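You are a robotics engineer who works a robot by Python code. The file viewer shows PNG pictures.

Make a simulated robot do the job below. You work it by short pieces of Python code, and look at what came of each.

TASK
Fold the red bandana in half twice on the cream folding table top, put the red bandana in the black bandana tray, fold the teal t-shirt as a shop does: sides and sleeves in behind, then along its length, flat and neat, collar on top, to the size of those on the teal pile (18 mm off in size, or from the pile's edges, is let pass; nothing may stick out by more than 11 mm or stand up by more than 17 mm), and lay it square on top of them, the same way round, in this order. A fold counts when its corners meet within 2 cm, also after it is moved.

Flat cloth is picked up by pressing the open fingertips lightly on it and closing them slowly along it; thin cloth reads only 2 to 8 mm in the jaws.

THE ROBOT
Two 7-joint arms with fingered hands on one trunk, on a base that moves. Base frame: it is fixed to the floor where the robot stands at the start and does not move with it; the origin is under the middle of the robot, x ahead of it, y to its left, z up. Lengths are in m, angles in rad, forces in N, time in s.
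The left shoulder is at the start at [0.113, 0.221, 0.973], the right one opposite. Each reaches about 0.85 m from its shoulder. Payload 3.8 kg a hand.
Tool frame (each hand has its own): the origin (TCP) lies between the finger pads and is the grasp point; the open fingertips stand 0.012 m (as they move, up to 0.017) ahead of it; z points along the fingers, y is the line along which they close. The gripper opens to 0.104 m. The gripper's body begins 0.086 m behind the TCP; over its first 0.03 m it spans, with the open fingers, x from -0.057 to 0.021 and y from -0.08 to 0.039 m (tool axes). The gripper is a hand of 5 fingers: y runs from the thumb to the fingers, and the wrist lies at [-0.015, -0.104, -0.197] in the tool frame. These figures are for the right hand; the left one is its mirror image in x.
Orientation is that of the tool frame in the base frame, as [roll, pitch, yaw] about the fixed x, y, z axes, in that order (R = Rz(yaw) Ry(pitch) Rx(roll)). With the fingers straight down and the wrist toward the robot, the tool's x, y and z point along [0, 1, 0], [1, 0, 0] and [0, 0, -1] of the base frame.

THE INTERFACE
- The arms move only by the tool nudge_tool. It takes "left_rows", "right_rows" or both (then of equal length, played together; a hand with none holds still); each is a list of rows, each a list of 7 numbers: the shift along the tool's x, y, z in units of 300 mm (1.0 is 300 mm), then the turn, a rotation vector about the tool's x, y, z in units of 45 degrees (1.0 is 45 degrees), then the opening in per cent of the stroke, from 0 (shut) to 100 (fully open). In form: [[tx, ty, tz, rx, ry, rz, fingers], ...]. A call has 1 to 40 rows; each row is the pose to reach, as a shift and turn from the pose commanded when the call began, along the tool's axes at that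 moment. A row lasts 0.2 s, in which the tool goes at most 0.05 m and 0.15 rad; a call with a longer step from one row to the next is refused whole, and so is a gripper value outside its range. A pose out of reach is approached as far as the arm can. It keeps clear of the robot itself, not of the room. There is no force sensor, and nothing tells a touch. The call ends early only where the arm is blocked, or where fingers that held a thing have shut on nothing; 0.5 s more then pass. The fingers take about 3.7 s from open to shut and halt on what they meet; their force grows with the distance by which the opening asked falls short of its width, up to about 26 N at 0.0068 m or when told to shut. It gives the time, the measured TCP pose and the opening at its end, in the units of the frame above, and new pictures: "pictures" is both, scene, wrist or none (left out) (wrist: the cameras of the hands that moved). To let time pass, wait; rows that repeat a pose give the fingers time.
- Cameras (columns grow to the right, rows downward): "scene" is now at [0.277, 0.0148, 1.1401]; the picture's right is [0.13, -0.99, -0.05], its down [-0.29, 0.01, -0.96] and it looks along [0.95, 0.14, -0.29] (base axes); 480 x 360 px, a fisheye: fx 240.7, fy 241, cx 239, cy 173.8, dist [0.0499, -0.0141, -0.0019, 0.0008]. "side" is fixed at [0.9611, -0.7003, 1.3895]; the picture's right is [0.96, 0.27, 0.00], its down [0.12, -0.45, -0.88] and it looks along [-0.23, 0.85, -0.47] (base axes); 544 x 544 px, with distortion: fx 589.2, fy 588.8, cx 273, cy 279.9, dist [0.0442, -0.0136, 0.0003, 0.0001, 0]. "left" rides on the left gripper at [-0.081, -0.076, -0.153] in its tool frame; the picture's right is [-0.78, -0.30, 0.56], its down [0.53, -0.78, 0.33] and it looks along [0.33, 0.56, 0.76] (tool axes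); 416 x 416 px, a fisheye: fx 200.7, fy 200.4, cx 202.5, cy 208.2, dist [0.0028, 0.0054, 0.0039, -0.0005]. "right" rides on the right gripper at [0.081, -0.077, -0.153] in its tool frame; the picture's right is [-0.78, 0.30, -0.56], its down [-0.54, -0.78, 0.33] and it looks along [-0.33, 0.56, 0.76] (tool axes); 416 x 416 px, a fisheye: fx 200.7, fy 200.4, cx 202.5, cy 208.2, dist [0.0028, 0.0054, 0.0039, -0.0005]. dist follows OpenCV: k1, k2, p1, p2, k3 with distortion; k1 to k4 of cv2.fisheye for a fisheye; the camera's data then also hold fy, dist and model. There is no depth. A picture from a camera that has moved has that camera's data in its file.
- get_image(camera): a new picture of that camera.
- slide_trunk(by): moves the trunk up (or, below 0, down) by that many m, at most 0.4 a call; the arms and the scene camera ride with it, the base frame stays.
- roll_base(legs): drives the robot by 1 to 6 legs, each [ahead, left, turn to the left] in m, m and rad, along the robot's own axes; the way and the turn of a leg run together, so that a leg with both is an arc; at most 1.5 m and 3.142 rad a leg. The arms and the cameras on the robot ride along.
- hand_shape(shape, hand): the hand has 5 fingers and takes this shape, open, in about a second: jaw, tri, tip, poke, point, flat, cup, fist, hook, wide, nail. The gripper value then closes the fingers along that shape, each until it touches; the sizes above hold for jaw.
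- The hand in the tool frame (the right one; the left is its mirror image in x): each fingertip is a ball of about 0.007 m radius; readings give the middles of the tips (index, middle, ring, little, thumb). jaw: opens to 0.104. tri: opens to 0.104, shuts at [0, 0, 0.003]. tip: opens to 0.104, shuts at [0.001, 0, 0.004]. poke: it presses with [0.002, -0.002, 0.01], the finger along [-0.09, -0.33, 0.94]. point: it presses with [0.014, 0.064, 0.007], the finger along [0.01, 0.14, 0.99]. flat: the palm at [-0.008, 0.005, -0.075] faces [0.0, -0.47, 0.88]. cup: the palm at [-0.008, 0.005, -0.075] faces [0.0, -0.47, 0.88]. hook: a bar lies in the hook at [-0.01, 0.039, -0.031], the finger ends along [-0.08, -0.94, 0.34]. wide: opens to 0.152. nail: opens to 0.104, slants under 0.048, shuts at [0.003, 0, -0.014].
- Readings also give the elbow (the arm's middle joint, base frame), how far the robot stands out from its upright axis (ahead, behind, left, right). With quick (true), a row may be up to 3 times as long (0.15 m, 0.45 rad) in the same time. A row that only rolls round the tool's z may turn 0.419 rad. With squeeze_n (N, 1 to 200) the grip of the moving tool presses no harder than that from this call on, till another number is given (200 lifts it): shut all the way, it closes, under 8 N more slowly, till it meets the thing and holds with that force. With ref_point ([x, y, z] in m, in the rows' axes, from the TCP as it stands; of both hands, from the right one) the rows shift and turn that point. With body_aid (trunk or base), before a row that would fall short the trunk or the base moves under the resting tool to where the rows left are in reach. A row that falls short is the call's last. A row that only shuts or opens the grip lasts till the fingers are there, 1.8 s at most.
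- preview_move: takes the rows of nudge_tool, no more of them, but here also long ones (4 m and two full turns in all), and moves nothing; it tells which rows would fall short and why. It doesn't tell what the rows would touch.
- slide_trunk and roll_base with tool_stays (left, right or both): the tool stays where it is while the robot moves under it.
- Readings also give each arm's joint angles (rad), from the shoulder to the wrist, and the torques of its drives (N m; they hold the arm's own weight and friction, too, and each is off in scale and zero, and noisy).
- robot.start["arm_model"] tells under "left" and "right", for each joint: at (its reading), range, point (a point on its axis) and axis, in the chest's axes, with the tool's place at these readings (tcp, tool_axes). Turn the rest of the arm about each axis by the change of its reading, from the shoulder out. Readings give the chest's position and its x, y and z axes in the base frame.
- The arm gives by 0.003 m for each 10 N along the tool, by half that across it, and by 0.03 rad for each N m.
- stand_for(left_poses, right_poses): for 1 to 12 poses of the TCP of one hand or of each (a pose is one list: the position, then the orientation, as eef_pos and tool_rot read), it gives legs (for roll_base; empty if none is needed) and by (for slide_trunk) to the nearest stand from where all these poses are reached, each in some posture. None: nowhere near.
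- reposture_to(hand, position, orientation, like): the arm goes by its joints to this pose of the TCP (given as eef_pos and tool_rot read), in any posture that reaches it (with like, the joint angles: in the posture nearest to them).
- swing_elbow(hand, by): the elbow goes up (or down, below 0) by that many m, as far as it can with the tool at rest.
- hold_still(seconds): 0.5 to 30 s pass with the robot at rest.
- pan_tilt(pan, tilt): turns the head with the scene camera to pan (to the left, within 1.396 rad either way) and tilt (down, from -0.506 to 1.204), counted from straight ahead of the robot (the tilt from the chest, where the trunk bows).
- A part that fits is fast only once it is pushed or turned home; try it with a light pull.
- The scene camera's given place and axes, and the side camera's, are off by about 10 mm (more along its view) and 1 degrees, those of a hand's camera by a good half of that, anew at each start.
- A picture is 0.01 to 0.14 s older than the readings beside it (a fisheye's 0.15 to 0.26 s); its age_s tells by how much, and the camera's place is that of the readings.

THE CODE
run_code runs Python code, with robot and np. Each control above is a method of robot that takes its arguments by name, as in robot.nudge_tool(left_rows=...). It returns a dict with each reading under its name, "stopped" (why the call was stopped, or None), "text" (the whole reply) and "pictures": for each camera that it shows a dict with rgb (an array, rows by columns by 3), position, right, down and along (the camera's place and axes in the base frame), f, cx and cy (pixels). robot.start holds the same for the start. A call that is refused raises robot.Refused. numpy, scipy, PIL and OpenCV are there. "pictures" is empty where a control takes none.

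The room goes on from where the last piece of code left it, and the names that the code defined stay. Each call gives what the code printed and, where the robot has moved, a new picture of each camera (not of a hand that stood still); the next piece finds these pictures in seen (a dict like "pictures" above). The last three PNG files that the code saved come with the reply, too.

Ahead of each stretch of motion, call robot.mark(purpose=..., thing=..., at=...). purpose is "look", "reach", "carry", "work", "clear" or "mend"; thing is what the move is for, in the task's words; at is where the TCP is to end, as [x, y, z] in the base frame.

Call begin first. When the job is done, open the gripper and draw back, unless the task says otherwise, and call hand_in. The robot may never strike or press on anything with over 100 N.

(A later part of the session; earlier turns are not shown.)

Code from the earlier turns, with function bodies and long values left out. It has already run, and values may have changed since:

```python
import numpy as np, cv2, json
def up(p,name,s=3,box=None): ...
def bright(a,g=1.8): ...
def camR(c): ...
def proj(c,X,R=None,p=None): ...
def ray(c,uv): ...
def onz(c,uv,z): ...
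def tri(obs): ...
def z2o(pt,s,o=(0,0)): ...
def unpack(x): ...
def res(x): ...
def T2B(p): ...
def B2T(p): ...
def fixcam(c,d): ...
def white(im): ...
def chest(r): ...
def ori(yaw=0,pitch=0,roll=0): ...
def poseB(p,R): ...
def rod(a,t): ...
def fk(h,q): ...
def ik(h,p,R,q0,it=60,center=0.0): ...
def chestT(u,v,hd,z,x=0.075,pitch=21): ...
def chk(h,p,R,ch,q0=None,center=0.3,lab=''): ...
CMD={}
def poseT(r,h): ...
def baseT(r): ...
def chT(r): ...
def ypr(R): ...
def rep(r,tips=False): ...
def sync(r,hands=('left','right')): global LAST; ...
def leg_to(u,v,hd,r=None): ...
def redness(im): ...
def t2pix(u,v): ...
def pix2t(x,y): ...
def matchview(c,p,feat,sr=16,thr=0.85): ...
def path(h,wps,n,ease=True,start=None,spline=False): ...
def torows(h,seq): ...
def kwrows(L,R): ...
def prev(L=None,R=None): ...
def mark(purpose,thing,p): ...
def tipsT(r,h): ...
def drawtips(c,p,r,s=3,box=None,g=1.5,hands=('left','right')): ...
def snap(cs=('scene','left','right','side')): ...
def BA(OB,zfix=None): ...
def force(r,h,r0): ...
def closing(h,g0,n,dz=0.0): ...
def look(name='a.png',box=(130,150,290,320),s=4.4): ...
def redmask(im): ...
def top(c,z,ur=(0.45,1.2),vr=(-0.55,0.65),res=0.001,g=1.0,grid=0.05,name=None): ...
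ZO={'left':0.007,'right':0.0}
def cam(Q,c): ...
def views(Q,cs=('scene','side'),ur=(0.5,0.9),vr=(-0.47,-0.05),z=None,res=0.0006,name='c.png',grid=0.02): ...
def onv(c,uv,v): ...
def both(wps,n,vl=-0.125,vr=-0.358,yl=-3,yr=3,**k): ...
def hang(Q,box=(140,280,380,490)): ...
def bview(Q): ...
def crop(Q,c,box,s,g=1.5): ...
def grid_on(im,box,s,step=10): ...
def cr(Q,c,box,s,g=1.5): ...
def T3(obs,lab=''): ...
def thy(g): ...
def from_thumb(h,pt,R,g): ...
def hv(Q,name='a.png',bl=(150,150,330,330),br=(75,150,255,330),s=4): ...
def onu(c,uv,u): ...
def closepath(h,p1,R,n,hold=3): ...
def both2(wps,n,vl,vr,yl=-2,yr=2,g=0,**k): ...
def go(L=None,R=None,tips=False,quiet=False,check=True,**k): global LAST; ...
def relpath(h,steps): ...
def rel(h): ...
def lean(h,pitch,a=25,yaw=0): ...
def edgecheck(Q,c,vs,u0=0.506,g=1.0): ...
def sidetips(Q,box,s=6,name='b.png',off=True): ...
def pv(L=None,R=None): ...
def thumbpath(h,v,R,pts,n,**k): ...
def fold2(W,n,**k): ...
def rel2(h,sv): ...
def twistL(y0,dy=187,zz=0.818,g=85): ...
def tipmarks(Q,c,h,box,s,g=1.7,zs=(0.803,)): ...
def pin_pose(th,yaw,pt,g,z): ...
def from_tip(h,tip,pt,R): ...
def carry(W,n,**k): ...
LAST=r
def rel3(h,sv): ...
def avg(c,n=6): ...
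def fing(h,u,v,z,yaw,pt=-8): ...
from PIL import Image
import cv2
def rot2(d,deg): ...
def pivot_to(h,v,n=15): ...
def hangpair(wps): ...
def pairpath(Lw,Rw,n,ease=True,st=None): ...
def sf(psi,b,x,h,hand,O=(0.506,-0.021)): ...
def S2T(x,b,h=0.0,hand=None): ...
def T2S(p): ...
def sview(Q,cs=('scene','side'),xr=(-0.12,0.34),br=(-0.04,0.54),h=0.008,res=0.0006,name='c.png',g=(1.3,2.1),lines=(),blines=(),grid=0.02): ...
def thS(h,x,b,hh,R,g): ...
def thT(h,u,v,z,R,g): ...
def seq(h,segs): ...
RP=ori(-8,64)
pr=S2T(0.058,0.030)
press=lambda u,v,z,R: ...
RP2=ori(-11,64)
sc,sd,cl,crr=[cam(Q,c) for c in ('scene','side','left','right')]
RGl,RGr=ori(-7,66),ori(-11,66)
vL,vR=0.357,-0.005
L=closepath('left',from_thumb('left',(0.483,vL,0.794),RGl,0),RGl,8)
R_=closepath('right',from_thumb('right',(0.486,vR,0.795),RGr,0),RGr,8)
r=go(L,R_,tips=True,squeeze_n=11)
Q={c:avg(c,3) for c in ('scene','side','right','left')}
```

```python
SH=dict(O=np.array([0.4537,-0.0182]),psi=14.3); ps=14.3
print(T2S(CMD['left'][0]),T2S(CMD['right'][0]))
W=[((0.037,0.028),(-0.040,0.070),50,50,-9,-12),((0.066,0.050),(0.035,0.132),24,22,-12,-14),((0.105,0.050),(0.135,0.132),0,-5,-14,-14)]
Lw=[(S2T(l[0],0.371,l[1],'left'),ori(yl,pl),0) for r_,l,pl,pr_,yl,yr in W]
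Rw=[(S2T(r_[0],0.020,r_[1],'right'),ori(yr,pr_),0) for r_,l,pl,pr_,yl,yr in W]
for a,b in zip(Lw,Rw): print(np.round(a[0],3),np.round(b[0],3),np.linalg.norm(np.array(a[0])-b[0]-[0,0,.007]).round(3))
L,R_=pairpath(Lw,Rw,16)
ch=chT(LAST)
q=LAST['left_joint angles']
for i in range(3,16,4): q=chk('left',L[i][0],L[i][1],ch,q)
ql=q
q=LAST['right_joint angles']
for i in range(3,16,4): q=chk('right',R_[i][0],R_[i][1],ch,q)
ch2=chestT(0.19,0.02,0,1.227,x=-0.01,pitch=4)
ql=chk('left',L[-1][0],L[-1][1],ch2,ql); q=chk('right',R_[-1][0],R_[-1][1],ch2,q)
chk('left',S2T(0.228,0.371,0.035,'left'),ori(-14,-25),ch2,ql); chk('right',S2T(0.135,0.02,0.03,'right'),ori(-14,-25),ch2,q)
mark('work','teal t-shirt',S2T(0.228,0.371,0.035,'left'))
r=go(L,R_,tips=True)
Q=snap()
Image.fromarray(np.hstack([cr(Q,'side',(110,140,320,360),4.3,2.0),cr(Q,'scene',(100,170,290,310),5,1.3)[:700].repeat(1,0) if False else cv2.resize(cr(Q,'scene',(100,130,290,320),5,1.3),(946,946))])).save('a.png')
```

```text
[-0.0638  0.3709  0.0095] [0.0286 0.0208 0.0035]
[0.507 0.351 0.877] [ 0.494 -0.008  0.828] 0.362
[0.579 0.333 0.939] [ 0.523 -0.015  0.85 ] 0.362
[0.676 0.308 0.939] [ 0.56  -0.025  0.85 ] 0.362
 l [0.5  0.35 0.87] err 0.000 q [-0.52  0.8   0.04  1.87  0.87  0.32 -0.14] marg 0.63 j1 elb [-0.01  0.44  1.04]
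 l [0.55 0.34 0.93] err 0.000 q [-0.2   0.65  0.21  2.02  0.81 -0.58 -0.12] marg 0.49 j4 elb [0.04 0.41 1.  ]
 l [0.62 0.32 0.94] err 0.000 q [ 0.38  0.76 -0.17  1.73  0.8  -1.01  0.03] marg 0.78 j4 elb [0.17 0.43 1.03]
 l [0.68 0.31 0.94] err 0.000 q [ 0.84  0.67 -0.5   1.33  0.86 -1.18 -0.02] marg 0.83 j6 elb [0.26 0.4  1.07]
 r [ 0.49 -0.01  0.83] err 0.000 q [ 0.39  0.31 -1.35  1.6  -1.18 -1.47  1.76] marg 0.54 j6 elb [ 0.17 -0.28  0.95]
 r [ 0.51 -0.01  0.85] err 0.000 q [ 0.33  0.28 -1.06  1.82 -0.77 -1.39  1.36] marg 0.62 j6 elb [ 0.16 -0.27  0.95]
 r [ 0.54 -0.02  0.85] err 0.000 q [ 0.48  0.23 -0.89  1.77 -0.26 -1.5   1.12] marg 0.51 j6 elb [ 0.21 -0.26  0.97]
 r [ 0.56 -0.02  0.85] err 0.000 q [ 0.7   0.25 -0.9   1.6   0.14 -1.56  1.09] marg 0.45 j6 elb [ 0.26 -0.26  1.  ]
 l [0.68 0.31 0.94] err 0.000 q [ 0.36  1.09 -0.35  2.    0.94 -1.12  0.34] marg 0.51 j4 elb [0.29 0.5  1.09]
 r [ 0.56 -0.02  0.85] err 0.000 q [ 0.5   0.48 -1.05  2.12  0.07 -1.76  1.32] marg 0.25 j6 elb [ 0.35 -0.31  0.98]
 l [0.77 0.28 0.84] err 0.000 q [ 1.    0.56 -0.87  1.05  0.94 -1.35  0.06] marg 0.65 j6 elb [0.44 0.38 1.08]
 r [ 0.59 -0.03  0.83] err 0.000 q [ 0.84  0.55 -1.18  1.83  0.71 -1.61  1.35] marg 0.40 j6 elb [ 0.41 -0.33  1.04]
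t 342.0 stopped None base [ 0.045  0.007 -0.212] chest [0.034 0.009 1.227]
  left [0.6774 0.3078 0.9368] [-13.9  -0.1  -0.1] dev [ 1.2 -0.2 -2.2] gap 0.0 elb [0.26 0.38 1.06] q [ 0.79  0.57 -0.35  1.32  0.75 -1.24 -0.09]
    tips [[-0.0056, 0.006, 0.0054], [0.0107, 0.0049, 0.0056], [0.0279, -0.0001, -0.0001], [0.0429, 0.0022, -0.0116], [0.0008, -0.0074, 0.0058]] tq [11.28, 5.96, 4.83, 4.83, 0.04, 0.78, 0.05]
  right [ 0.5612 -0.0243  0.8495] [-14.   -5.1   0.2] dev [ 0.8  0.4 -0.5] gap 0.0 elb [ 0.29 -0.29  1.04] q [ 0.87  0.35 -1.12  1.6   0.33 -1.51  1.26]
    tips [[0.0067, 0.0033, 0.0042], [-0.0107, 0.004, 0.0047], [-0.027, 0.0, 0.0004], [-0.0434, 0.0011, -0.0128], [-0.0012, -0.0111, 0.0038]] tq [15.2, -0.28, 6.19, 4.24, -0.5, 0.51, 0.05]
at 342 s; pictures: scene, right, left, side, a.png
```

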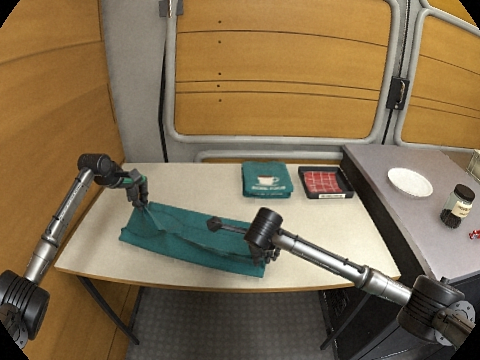

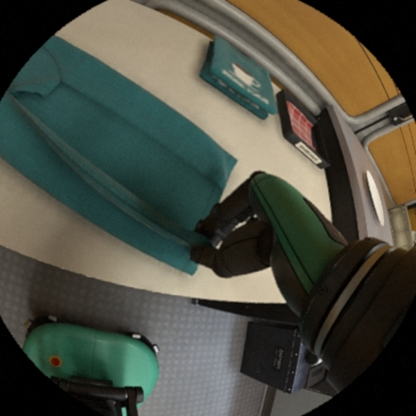

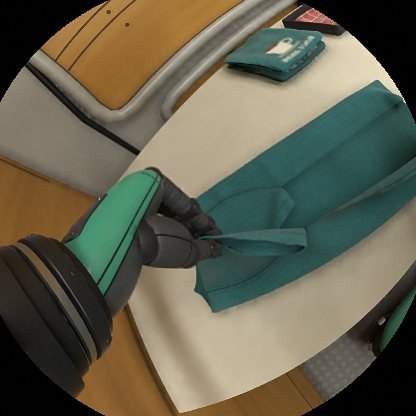

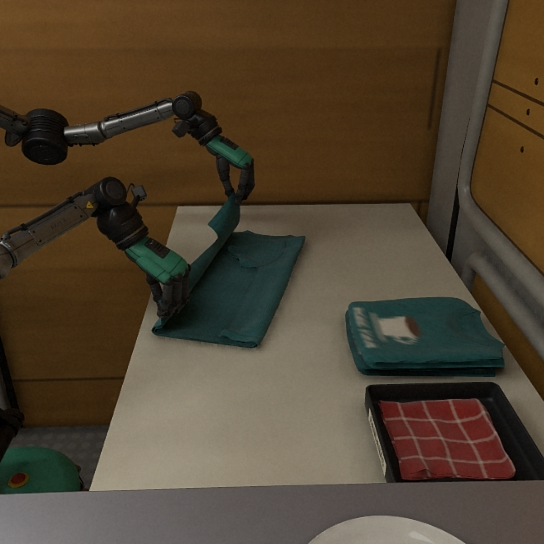

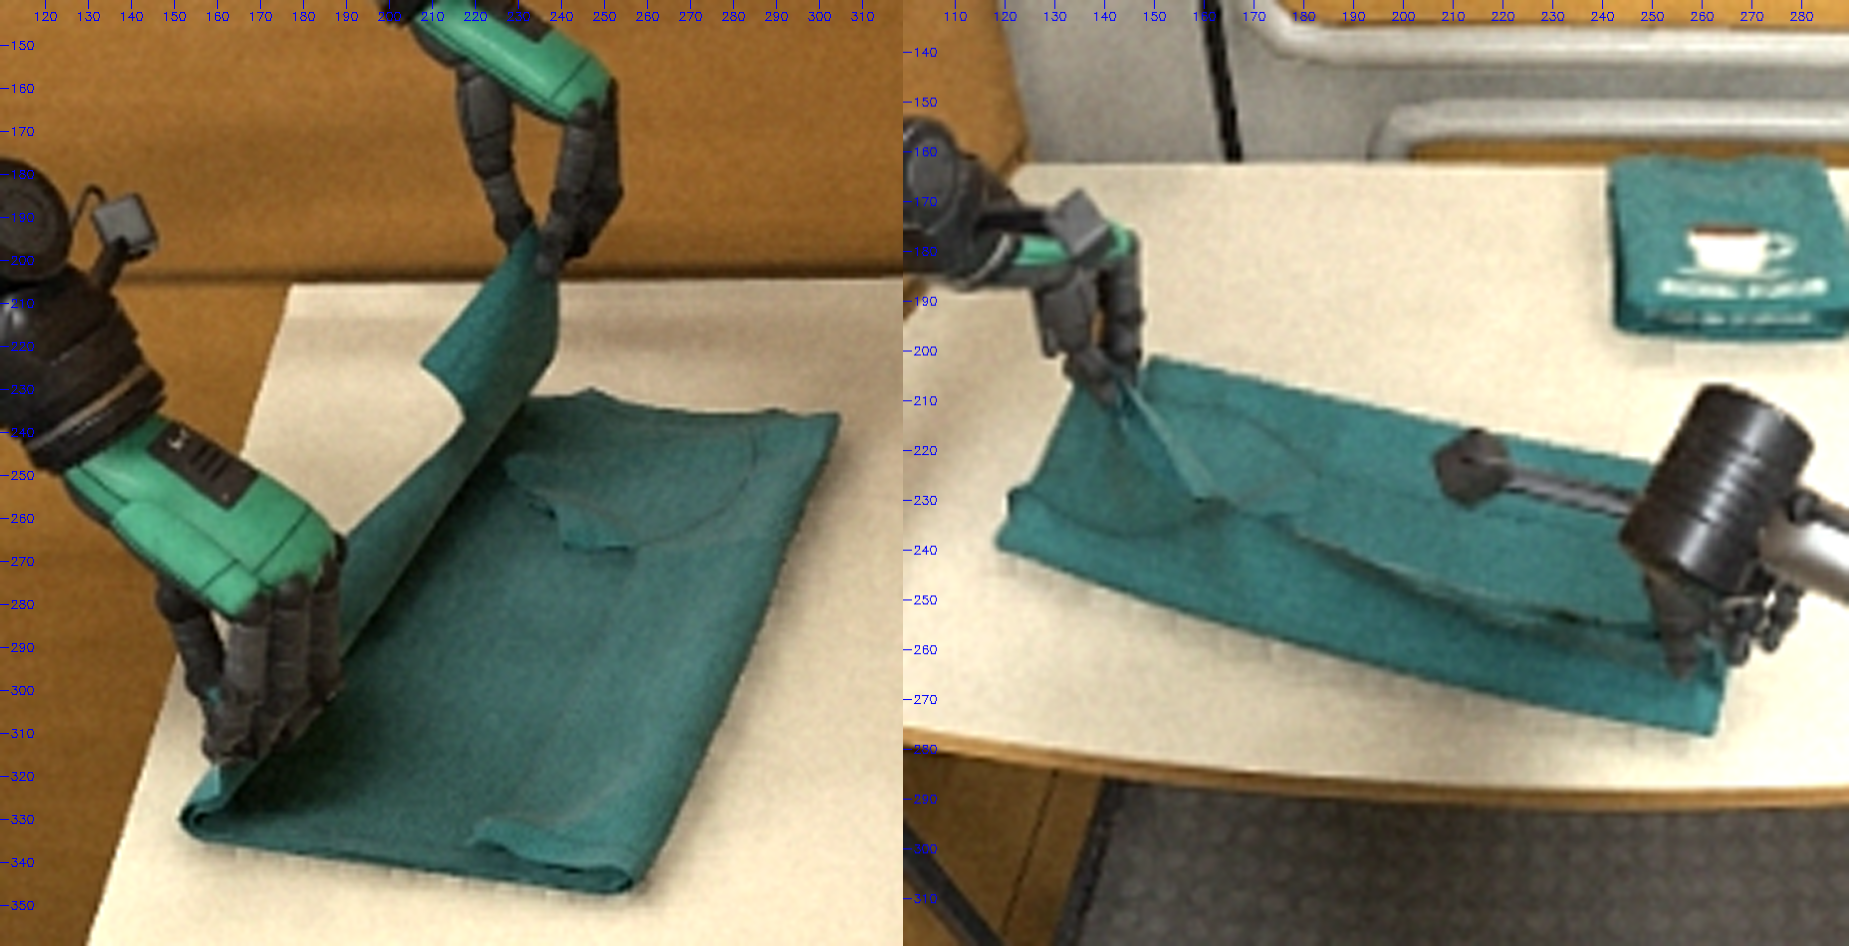

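```python
r=robot.roll_base(legs=[leg_to(0.18,0.02,0)],tool_stays='both'); LAST=r; rep(r,True)
Q={c:avg(c,3) for c in ('scene','side')}
sview(Q,xr=(0.0,0.34),lines=(0.279,0.1815,0.087))
```

```text
t 346.0 stopped None base [ 0.184  0.022 -0.04 ] chest [0.174 0.022 1.228]
  left [0.6832 0.3077 0.9377] [-14.1  -0.1  -0.2] dev [ 7.1 -0.3 -1.3] gap 0.0 elb [0.29 0.45 1.03] q [ 0.3   0.8  -0.14  1.96  0.8  -1.32  0.15]
    tips [[-0.0056, 0.006, 0.0054], [0.0107, 0.0049, 0.0056], [0.0279, -0.0001, -0.0001], [0.0429, 0.0022, -0.0116], [0.0008, -0.0074, 0.0058]] tq [7.44, 7.57, 5.4, 3.83, -0.04, 0.7, 0.0]
  right [ 0.5671 -0.0256  0.85  ] [-14.   -5.2   0.2] dev [ 6.7 -0.9 -0. ] gap 0.0 elb [ 0.37 -0.33  1.02] q [ 0.67  0.55 -1.19  2.09  0.22 -1.72  1.45]
    tips [[0.0067, 0.0033, 0.0042], [-0.0107, 0.004, 0.0047], [-0.027, 0.0, 0.0004], [-0.0434, 0.0011, -0.0128], [-0.0012, -0.0111, 0.0038]] tq [11.76, -0.27, 5.66, 4.21, -0.42, 0.36, -0.09]
at 346 s; pictures: scene, right, left, side, c.png
```

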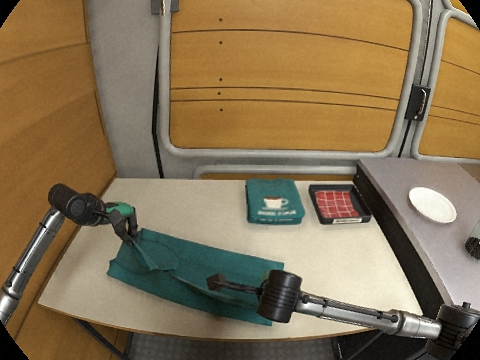

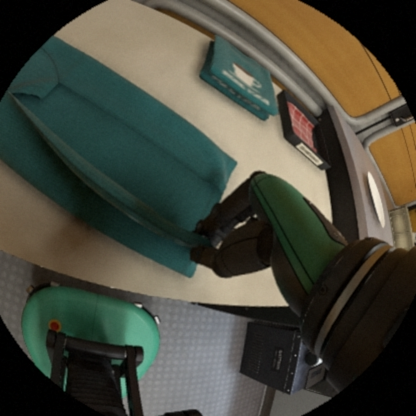

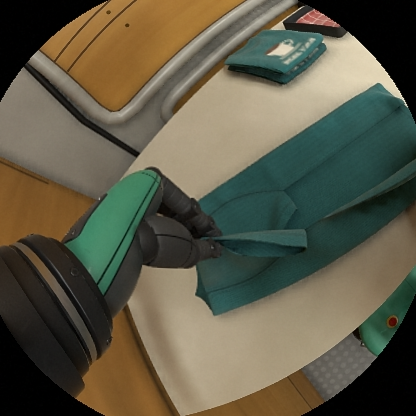

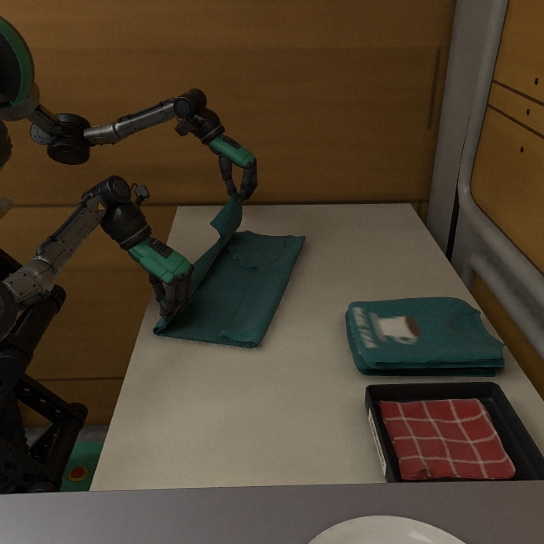

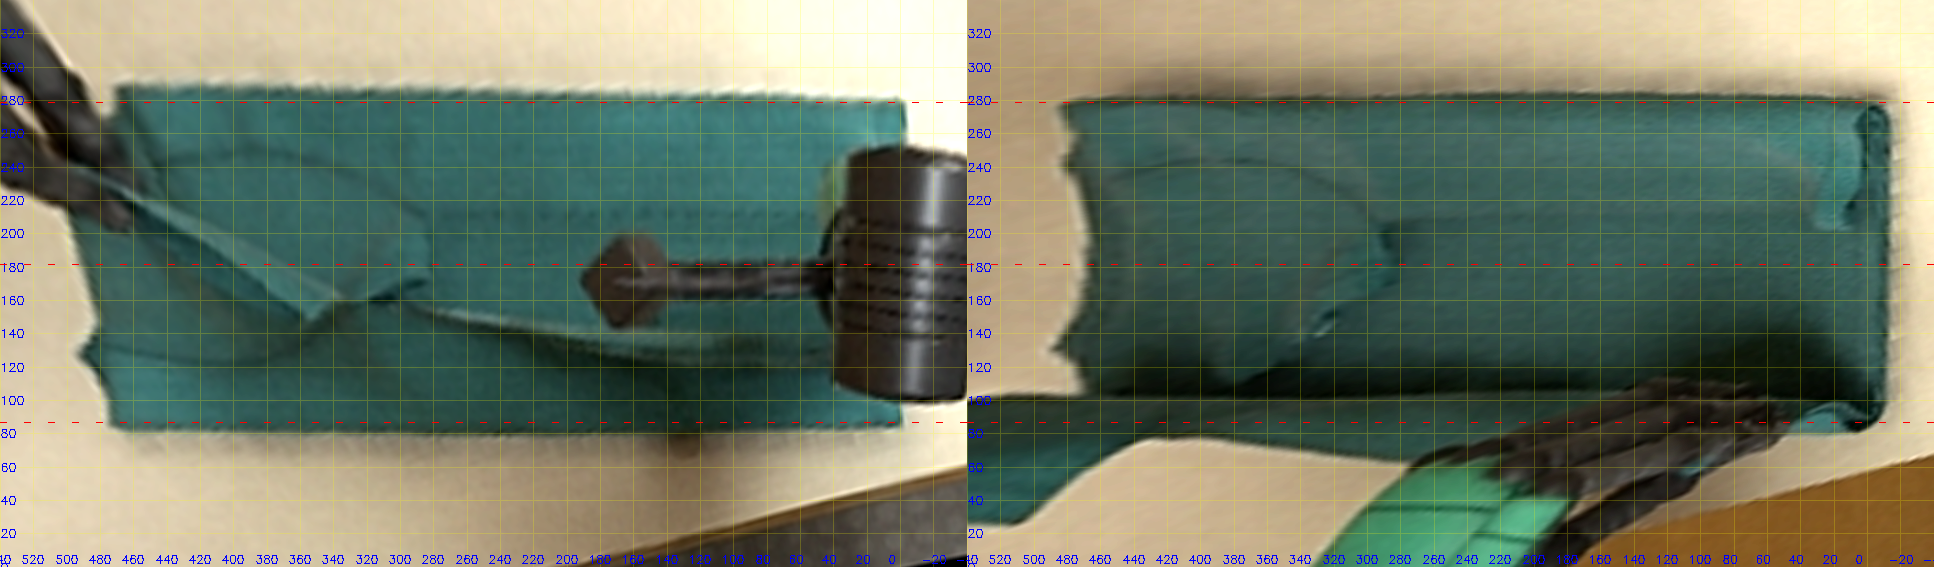

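```python
sync(LAST)
W=[((0.123,0.042),(0.188,0.092),-14,-16),((0.131,0.030),(0.222,0.036),-25,-25)]
Lw=[(S2T(l[0],0.371,l[1],'left'),ori(-14,pl),0) for r_,l,pl,pr_ in W]
Rw=[(S2T(r_[0],0.019,r_[1],'right'),ori(-14,pr_),0) for r_,l,pl,pr_ in W]
L,R_=pairpath(Lw,Rw,10)
r=go(L,R_,tips=False)
Q={c:avg(c,3) for c in ('scene','side','left','right')}
sview(Q,xr=(0.0,0.34),lines=(0.281,0.1815,0.089))
Image.fromarray(np.hstack([cr(Q,'side',(140,200,320,360),5,2.0),cr(Q,'left',(140,130,340,330),4,1.8)])).save('a.png')
```

```text
t 348.4 stopped None base [ 0.184  0.022 -0.04 ] chest [0.175 0.022 1.228]
  left [0.7611 0.286  0.8429] [-13.9 -25.1   0. ] dev [ 0.6 -0.5 -0.1] gap 0.0 elb [0.43 0.35 1.06] q [ 0.87  0.43 -0.54  1.06  0.68 -1.47 -0.04]
  right [ 0.5857 -0.0318  0.8297] [-13.9 -25.2   0.2] dev [ 0.4  0.3 -0.3] gap 0.0 elb [ 0.39 -0.31  1.02] q [ 0.7   0.49 -1.02  1.83  0.6  -1.68  1.25]
at 349 s; pictures: scene, right, left, side, c.png, a.png
```

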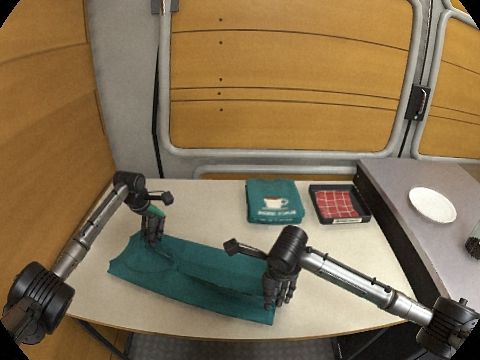

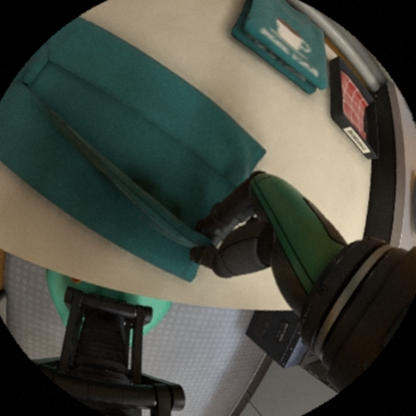

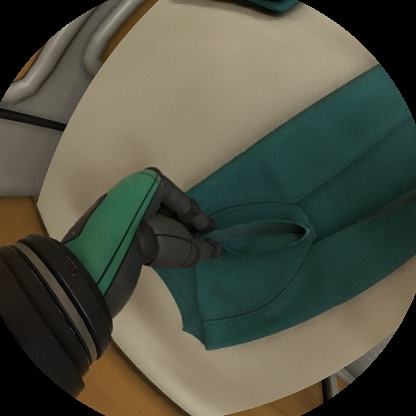

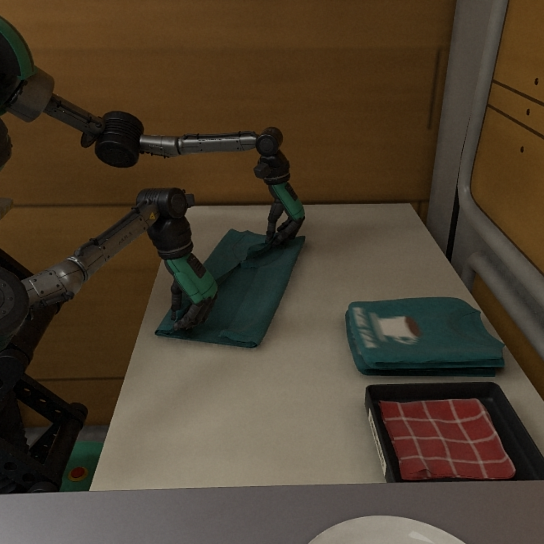

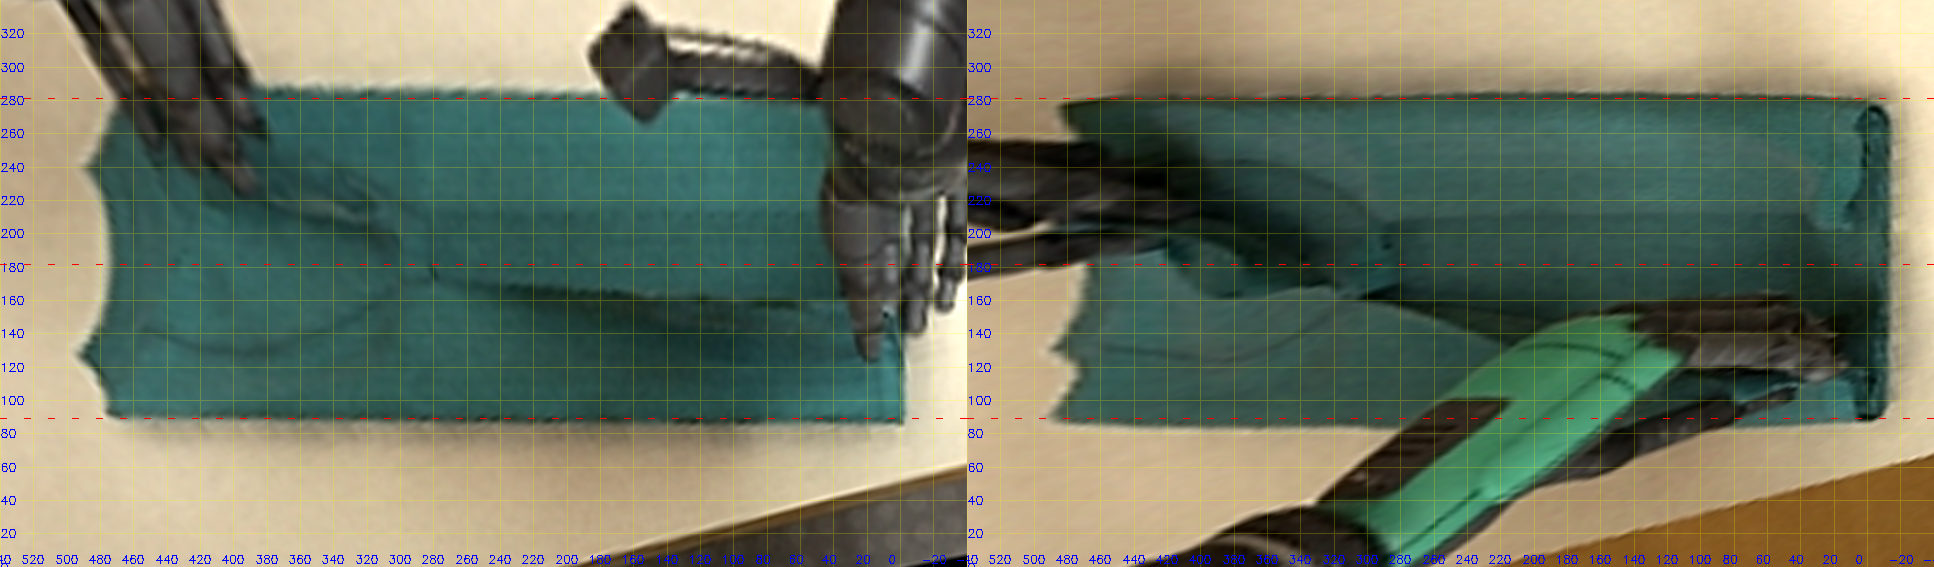

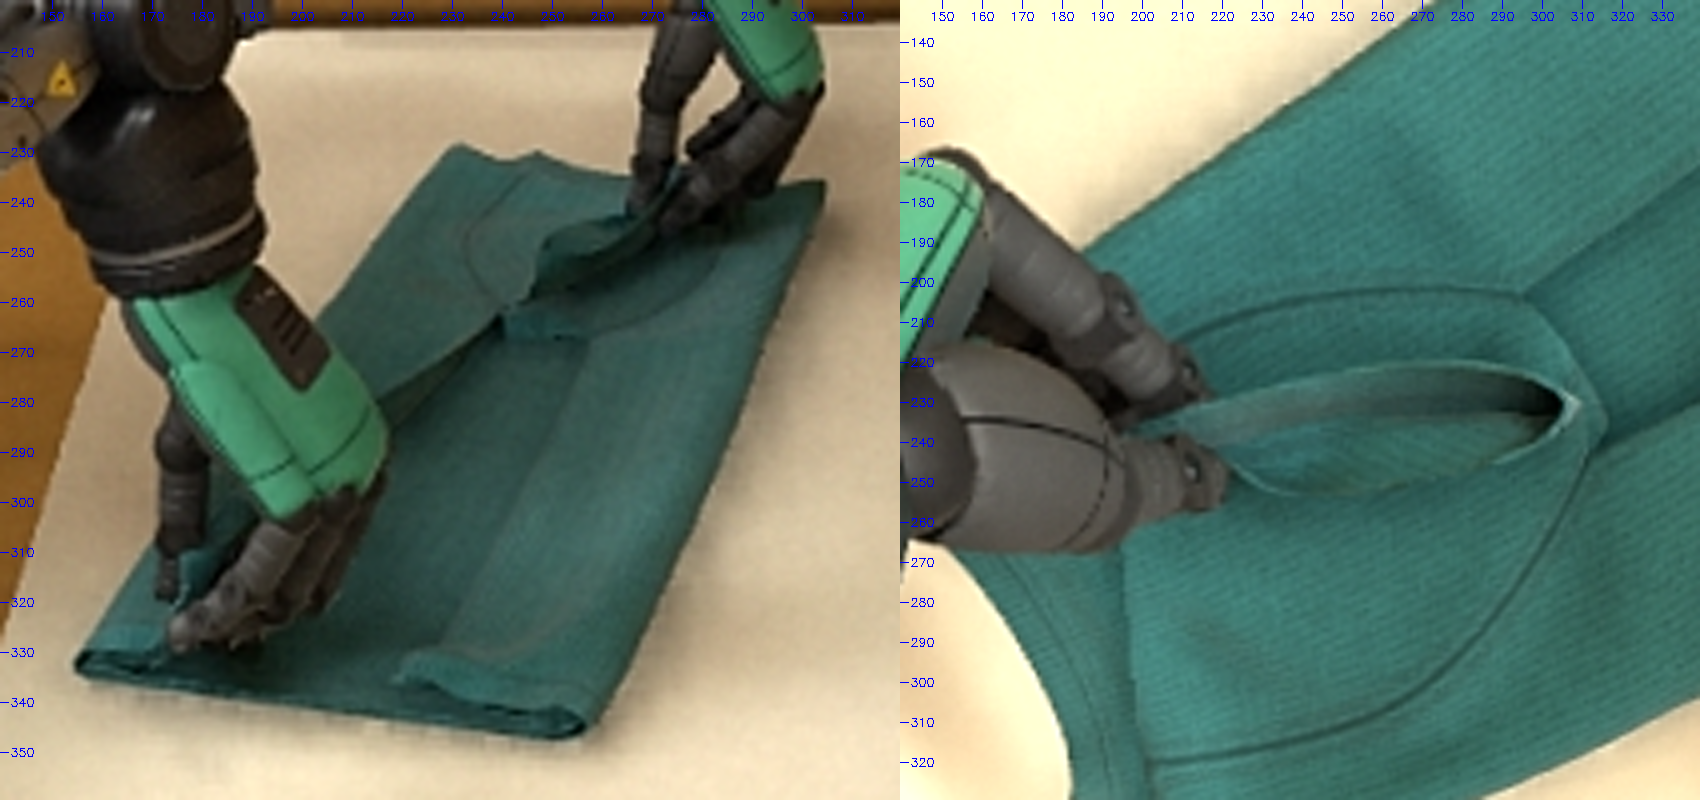

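```python
Q['scene']=avg('scene',8); Q['side']=avg('side',6)
views(Q,('scene','side'),ur=(0.86,1.16),vr=(-0.22,0.06),z=0.833,res=0.0003,grid=0.01)
Image.fromarray(np.hstack([cr(Q,'scene',(235,170,315,235),11,1.5)[:700],cr(Q,'side',(335,285,515,385),6,2.3)[:600].copy() if False else cv2.resize(cr(Q,'side',(335,275,515,390),6,2.3),(1096,700))])).save('a.png')
```

```text
at 349 s; pictures: c.png, a.png
```

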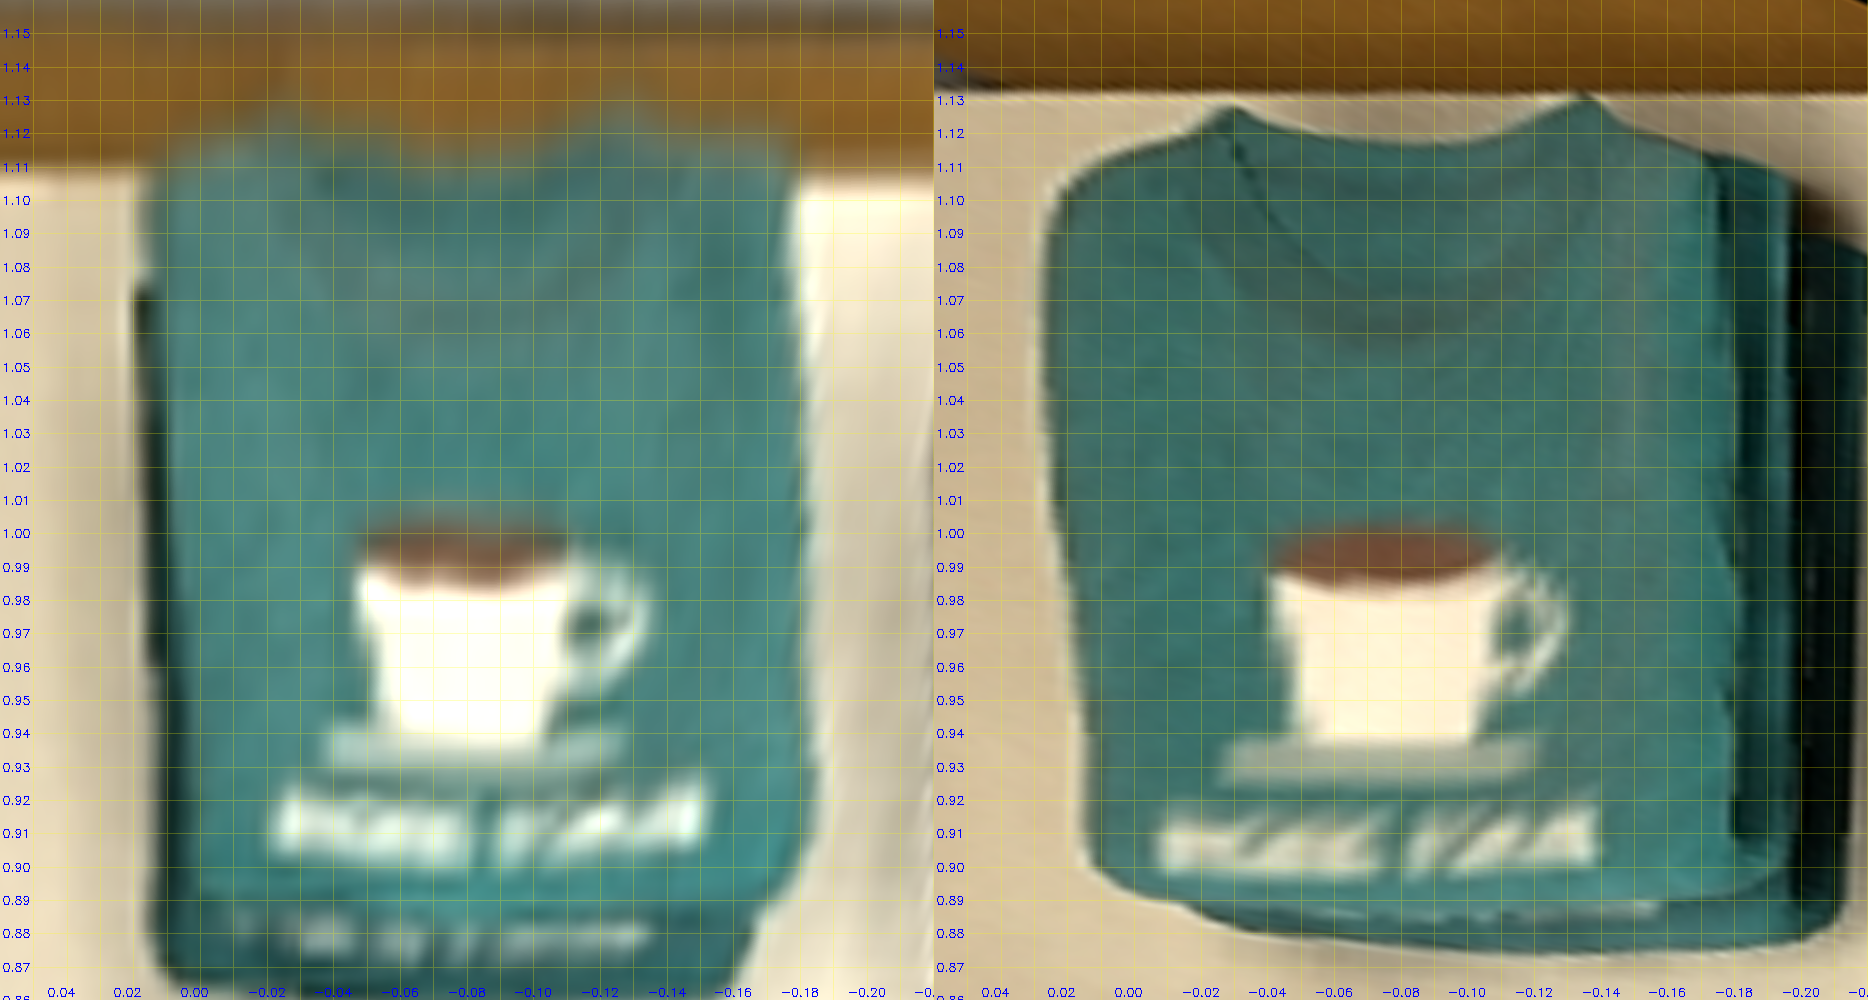

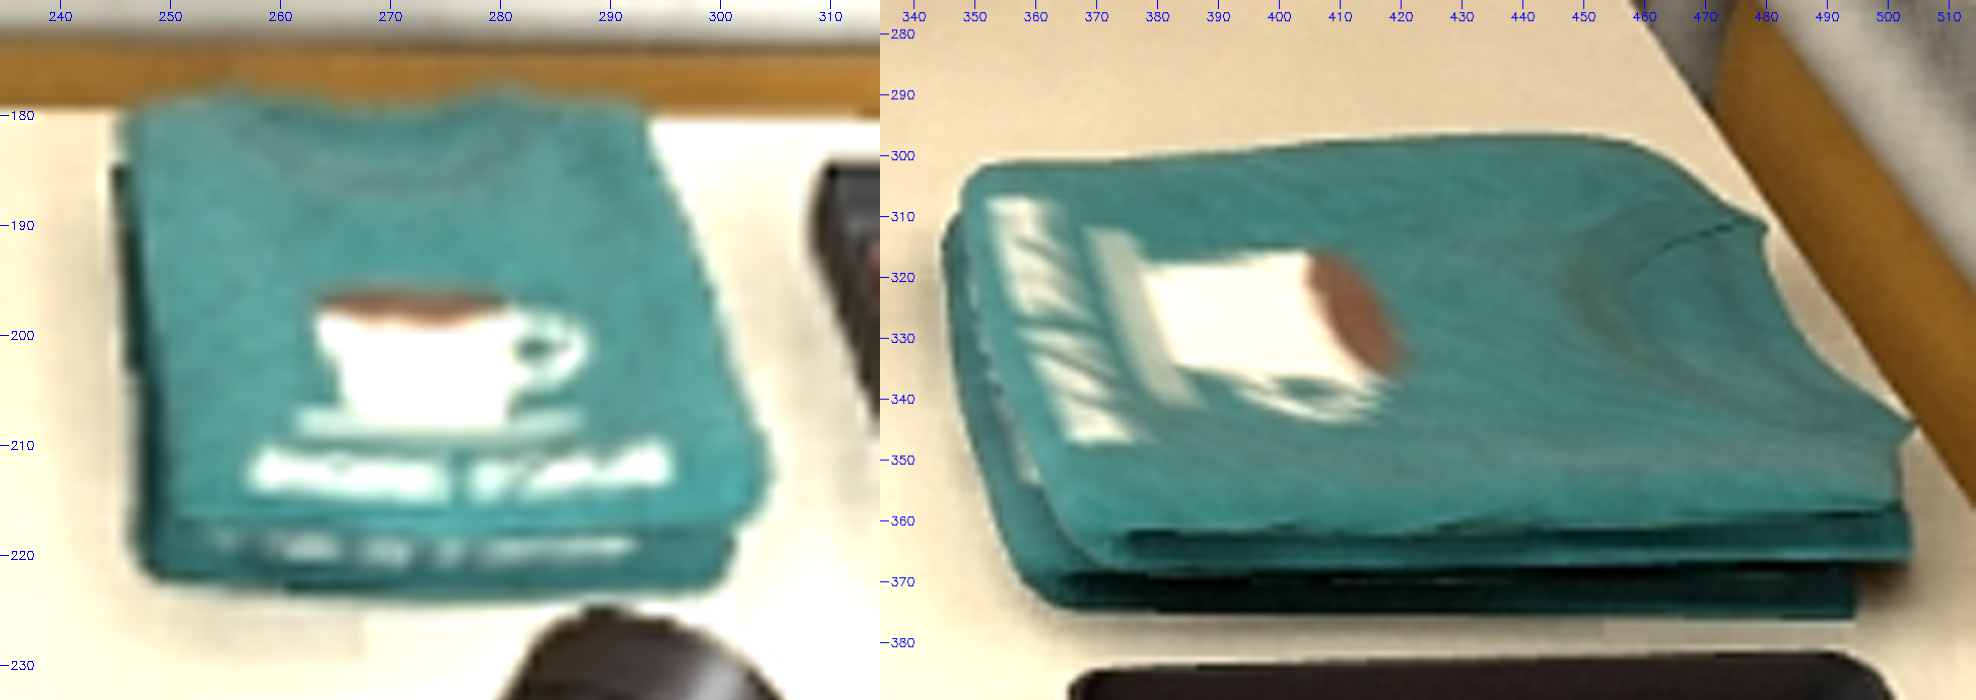

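```python
def fy(g): return 0.007+0.052*g/100
def fS(h,x,b,hh,R,g):  # middle-finger level pose, b is the TCP's line
    return (S2T(x,b,hh,h)-R@np.array([0,fy(g),0.004]),R,g)
Rl,Rr=ori(-14,-35),ori(-14,-41)
L=seq('left',[([(S2T(0.233,0.371,0.033,'left'),Rl,0)],4,True),([fS('left',0.248,0.371,0.027,Rl,32)],6,False),([fS('left',0.285,0.371,0.032,ori(-14,-28),48),fS('left',0.295,0.385,0.075,ori(-14,-12),70)],7,True)])
R_=seq('right',[([(S2T(0.141,0.019,0.028,'right'),Rr,0)],4,True),([fS('right',0.156,0.019,0.022,Rr,32)],6,False),([fS('right',0.192,0.019,0.030,ori(-14,-33),48),fS('right',0.215,0.0,0.075,ori(-10,-14),70)],7,True)])
mark('clear','teal t-shirt',L[-1][0])
r=go(L,R_,tips=False)
Q={c:avg(c,3) for c in ('scene','side','left','right')}
sview(Q,xr=(0.0,0.34),lines=(0.281,0.1815,0.091))
Image.fromarray(np.hstack([cr(Q,'side',(140,200,320,360),5,2.0),cr(Q,'left',(140,130,380,370),3.333,1.8)[:800]])).save('a.png')
```

```text
t 352.6 stopped None base [ 0.184  0.022 -0.04 ] chest [0.175 0.022 1.227]
  left [0.7946 0.2915 0.8948] [-13.8 -12.    0.2] dev [ 0.4 -0.6 -0.1] gap 0.0721 elb [0.42 0.37 1.05] q [ 0.84  0.5  -0.46  1.23  0.69 -1.37 -0.03]
  right [ 0.6218 -0.064   0.8889] [ -9.9 -14.1   0.1] dev [ 0.2  0.2 -0.5] gap 0.0735 elb [ 0.39 -0.34  1.04] q [ 0.79  0.6  -1.    1.97  0.56 -1.68  1.19]
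at 353 s; pictures: scene, right, left, side, c.png, a.png
```

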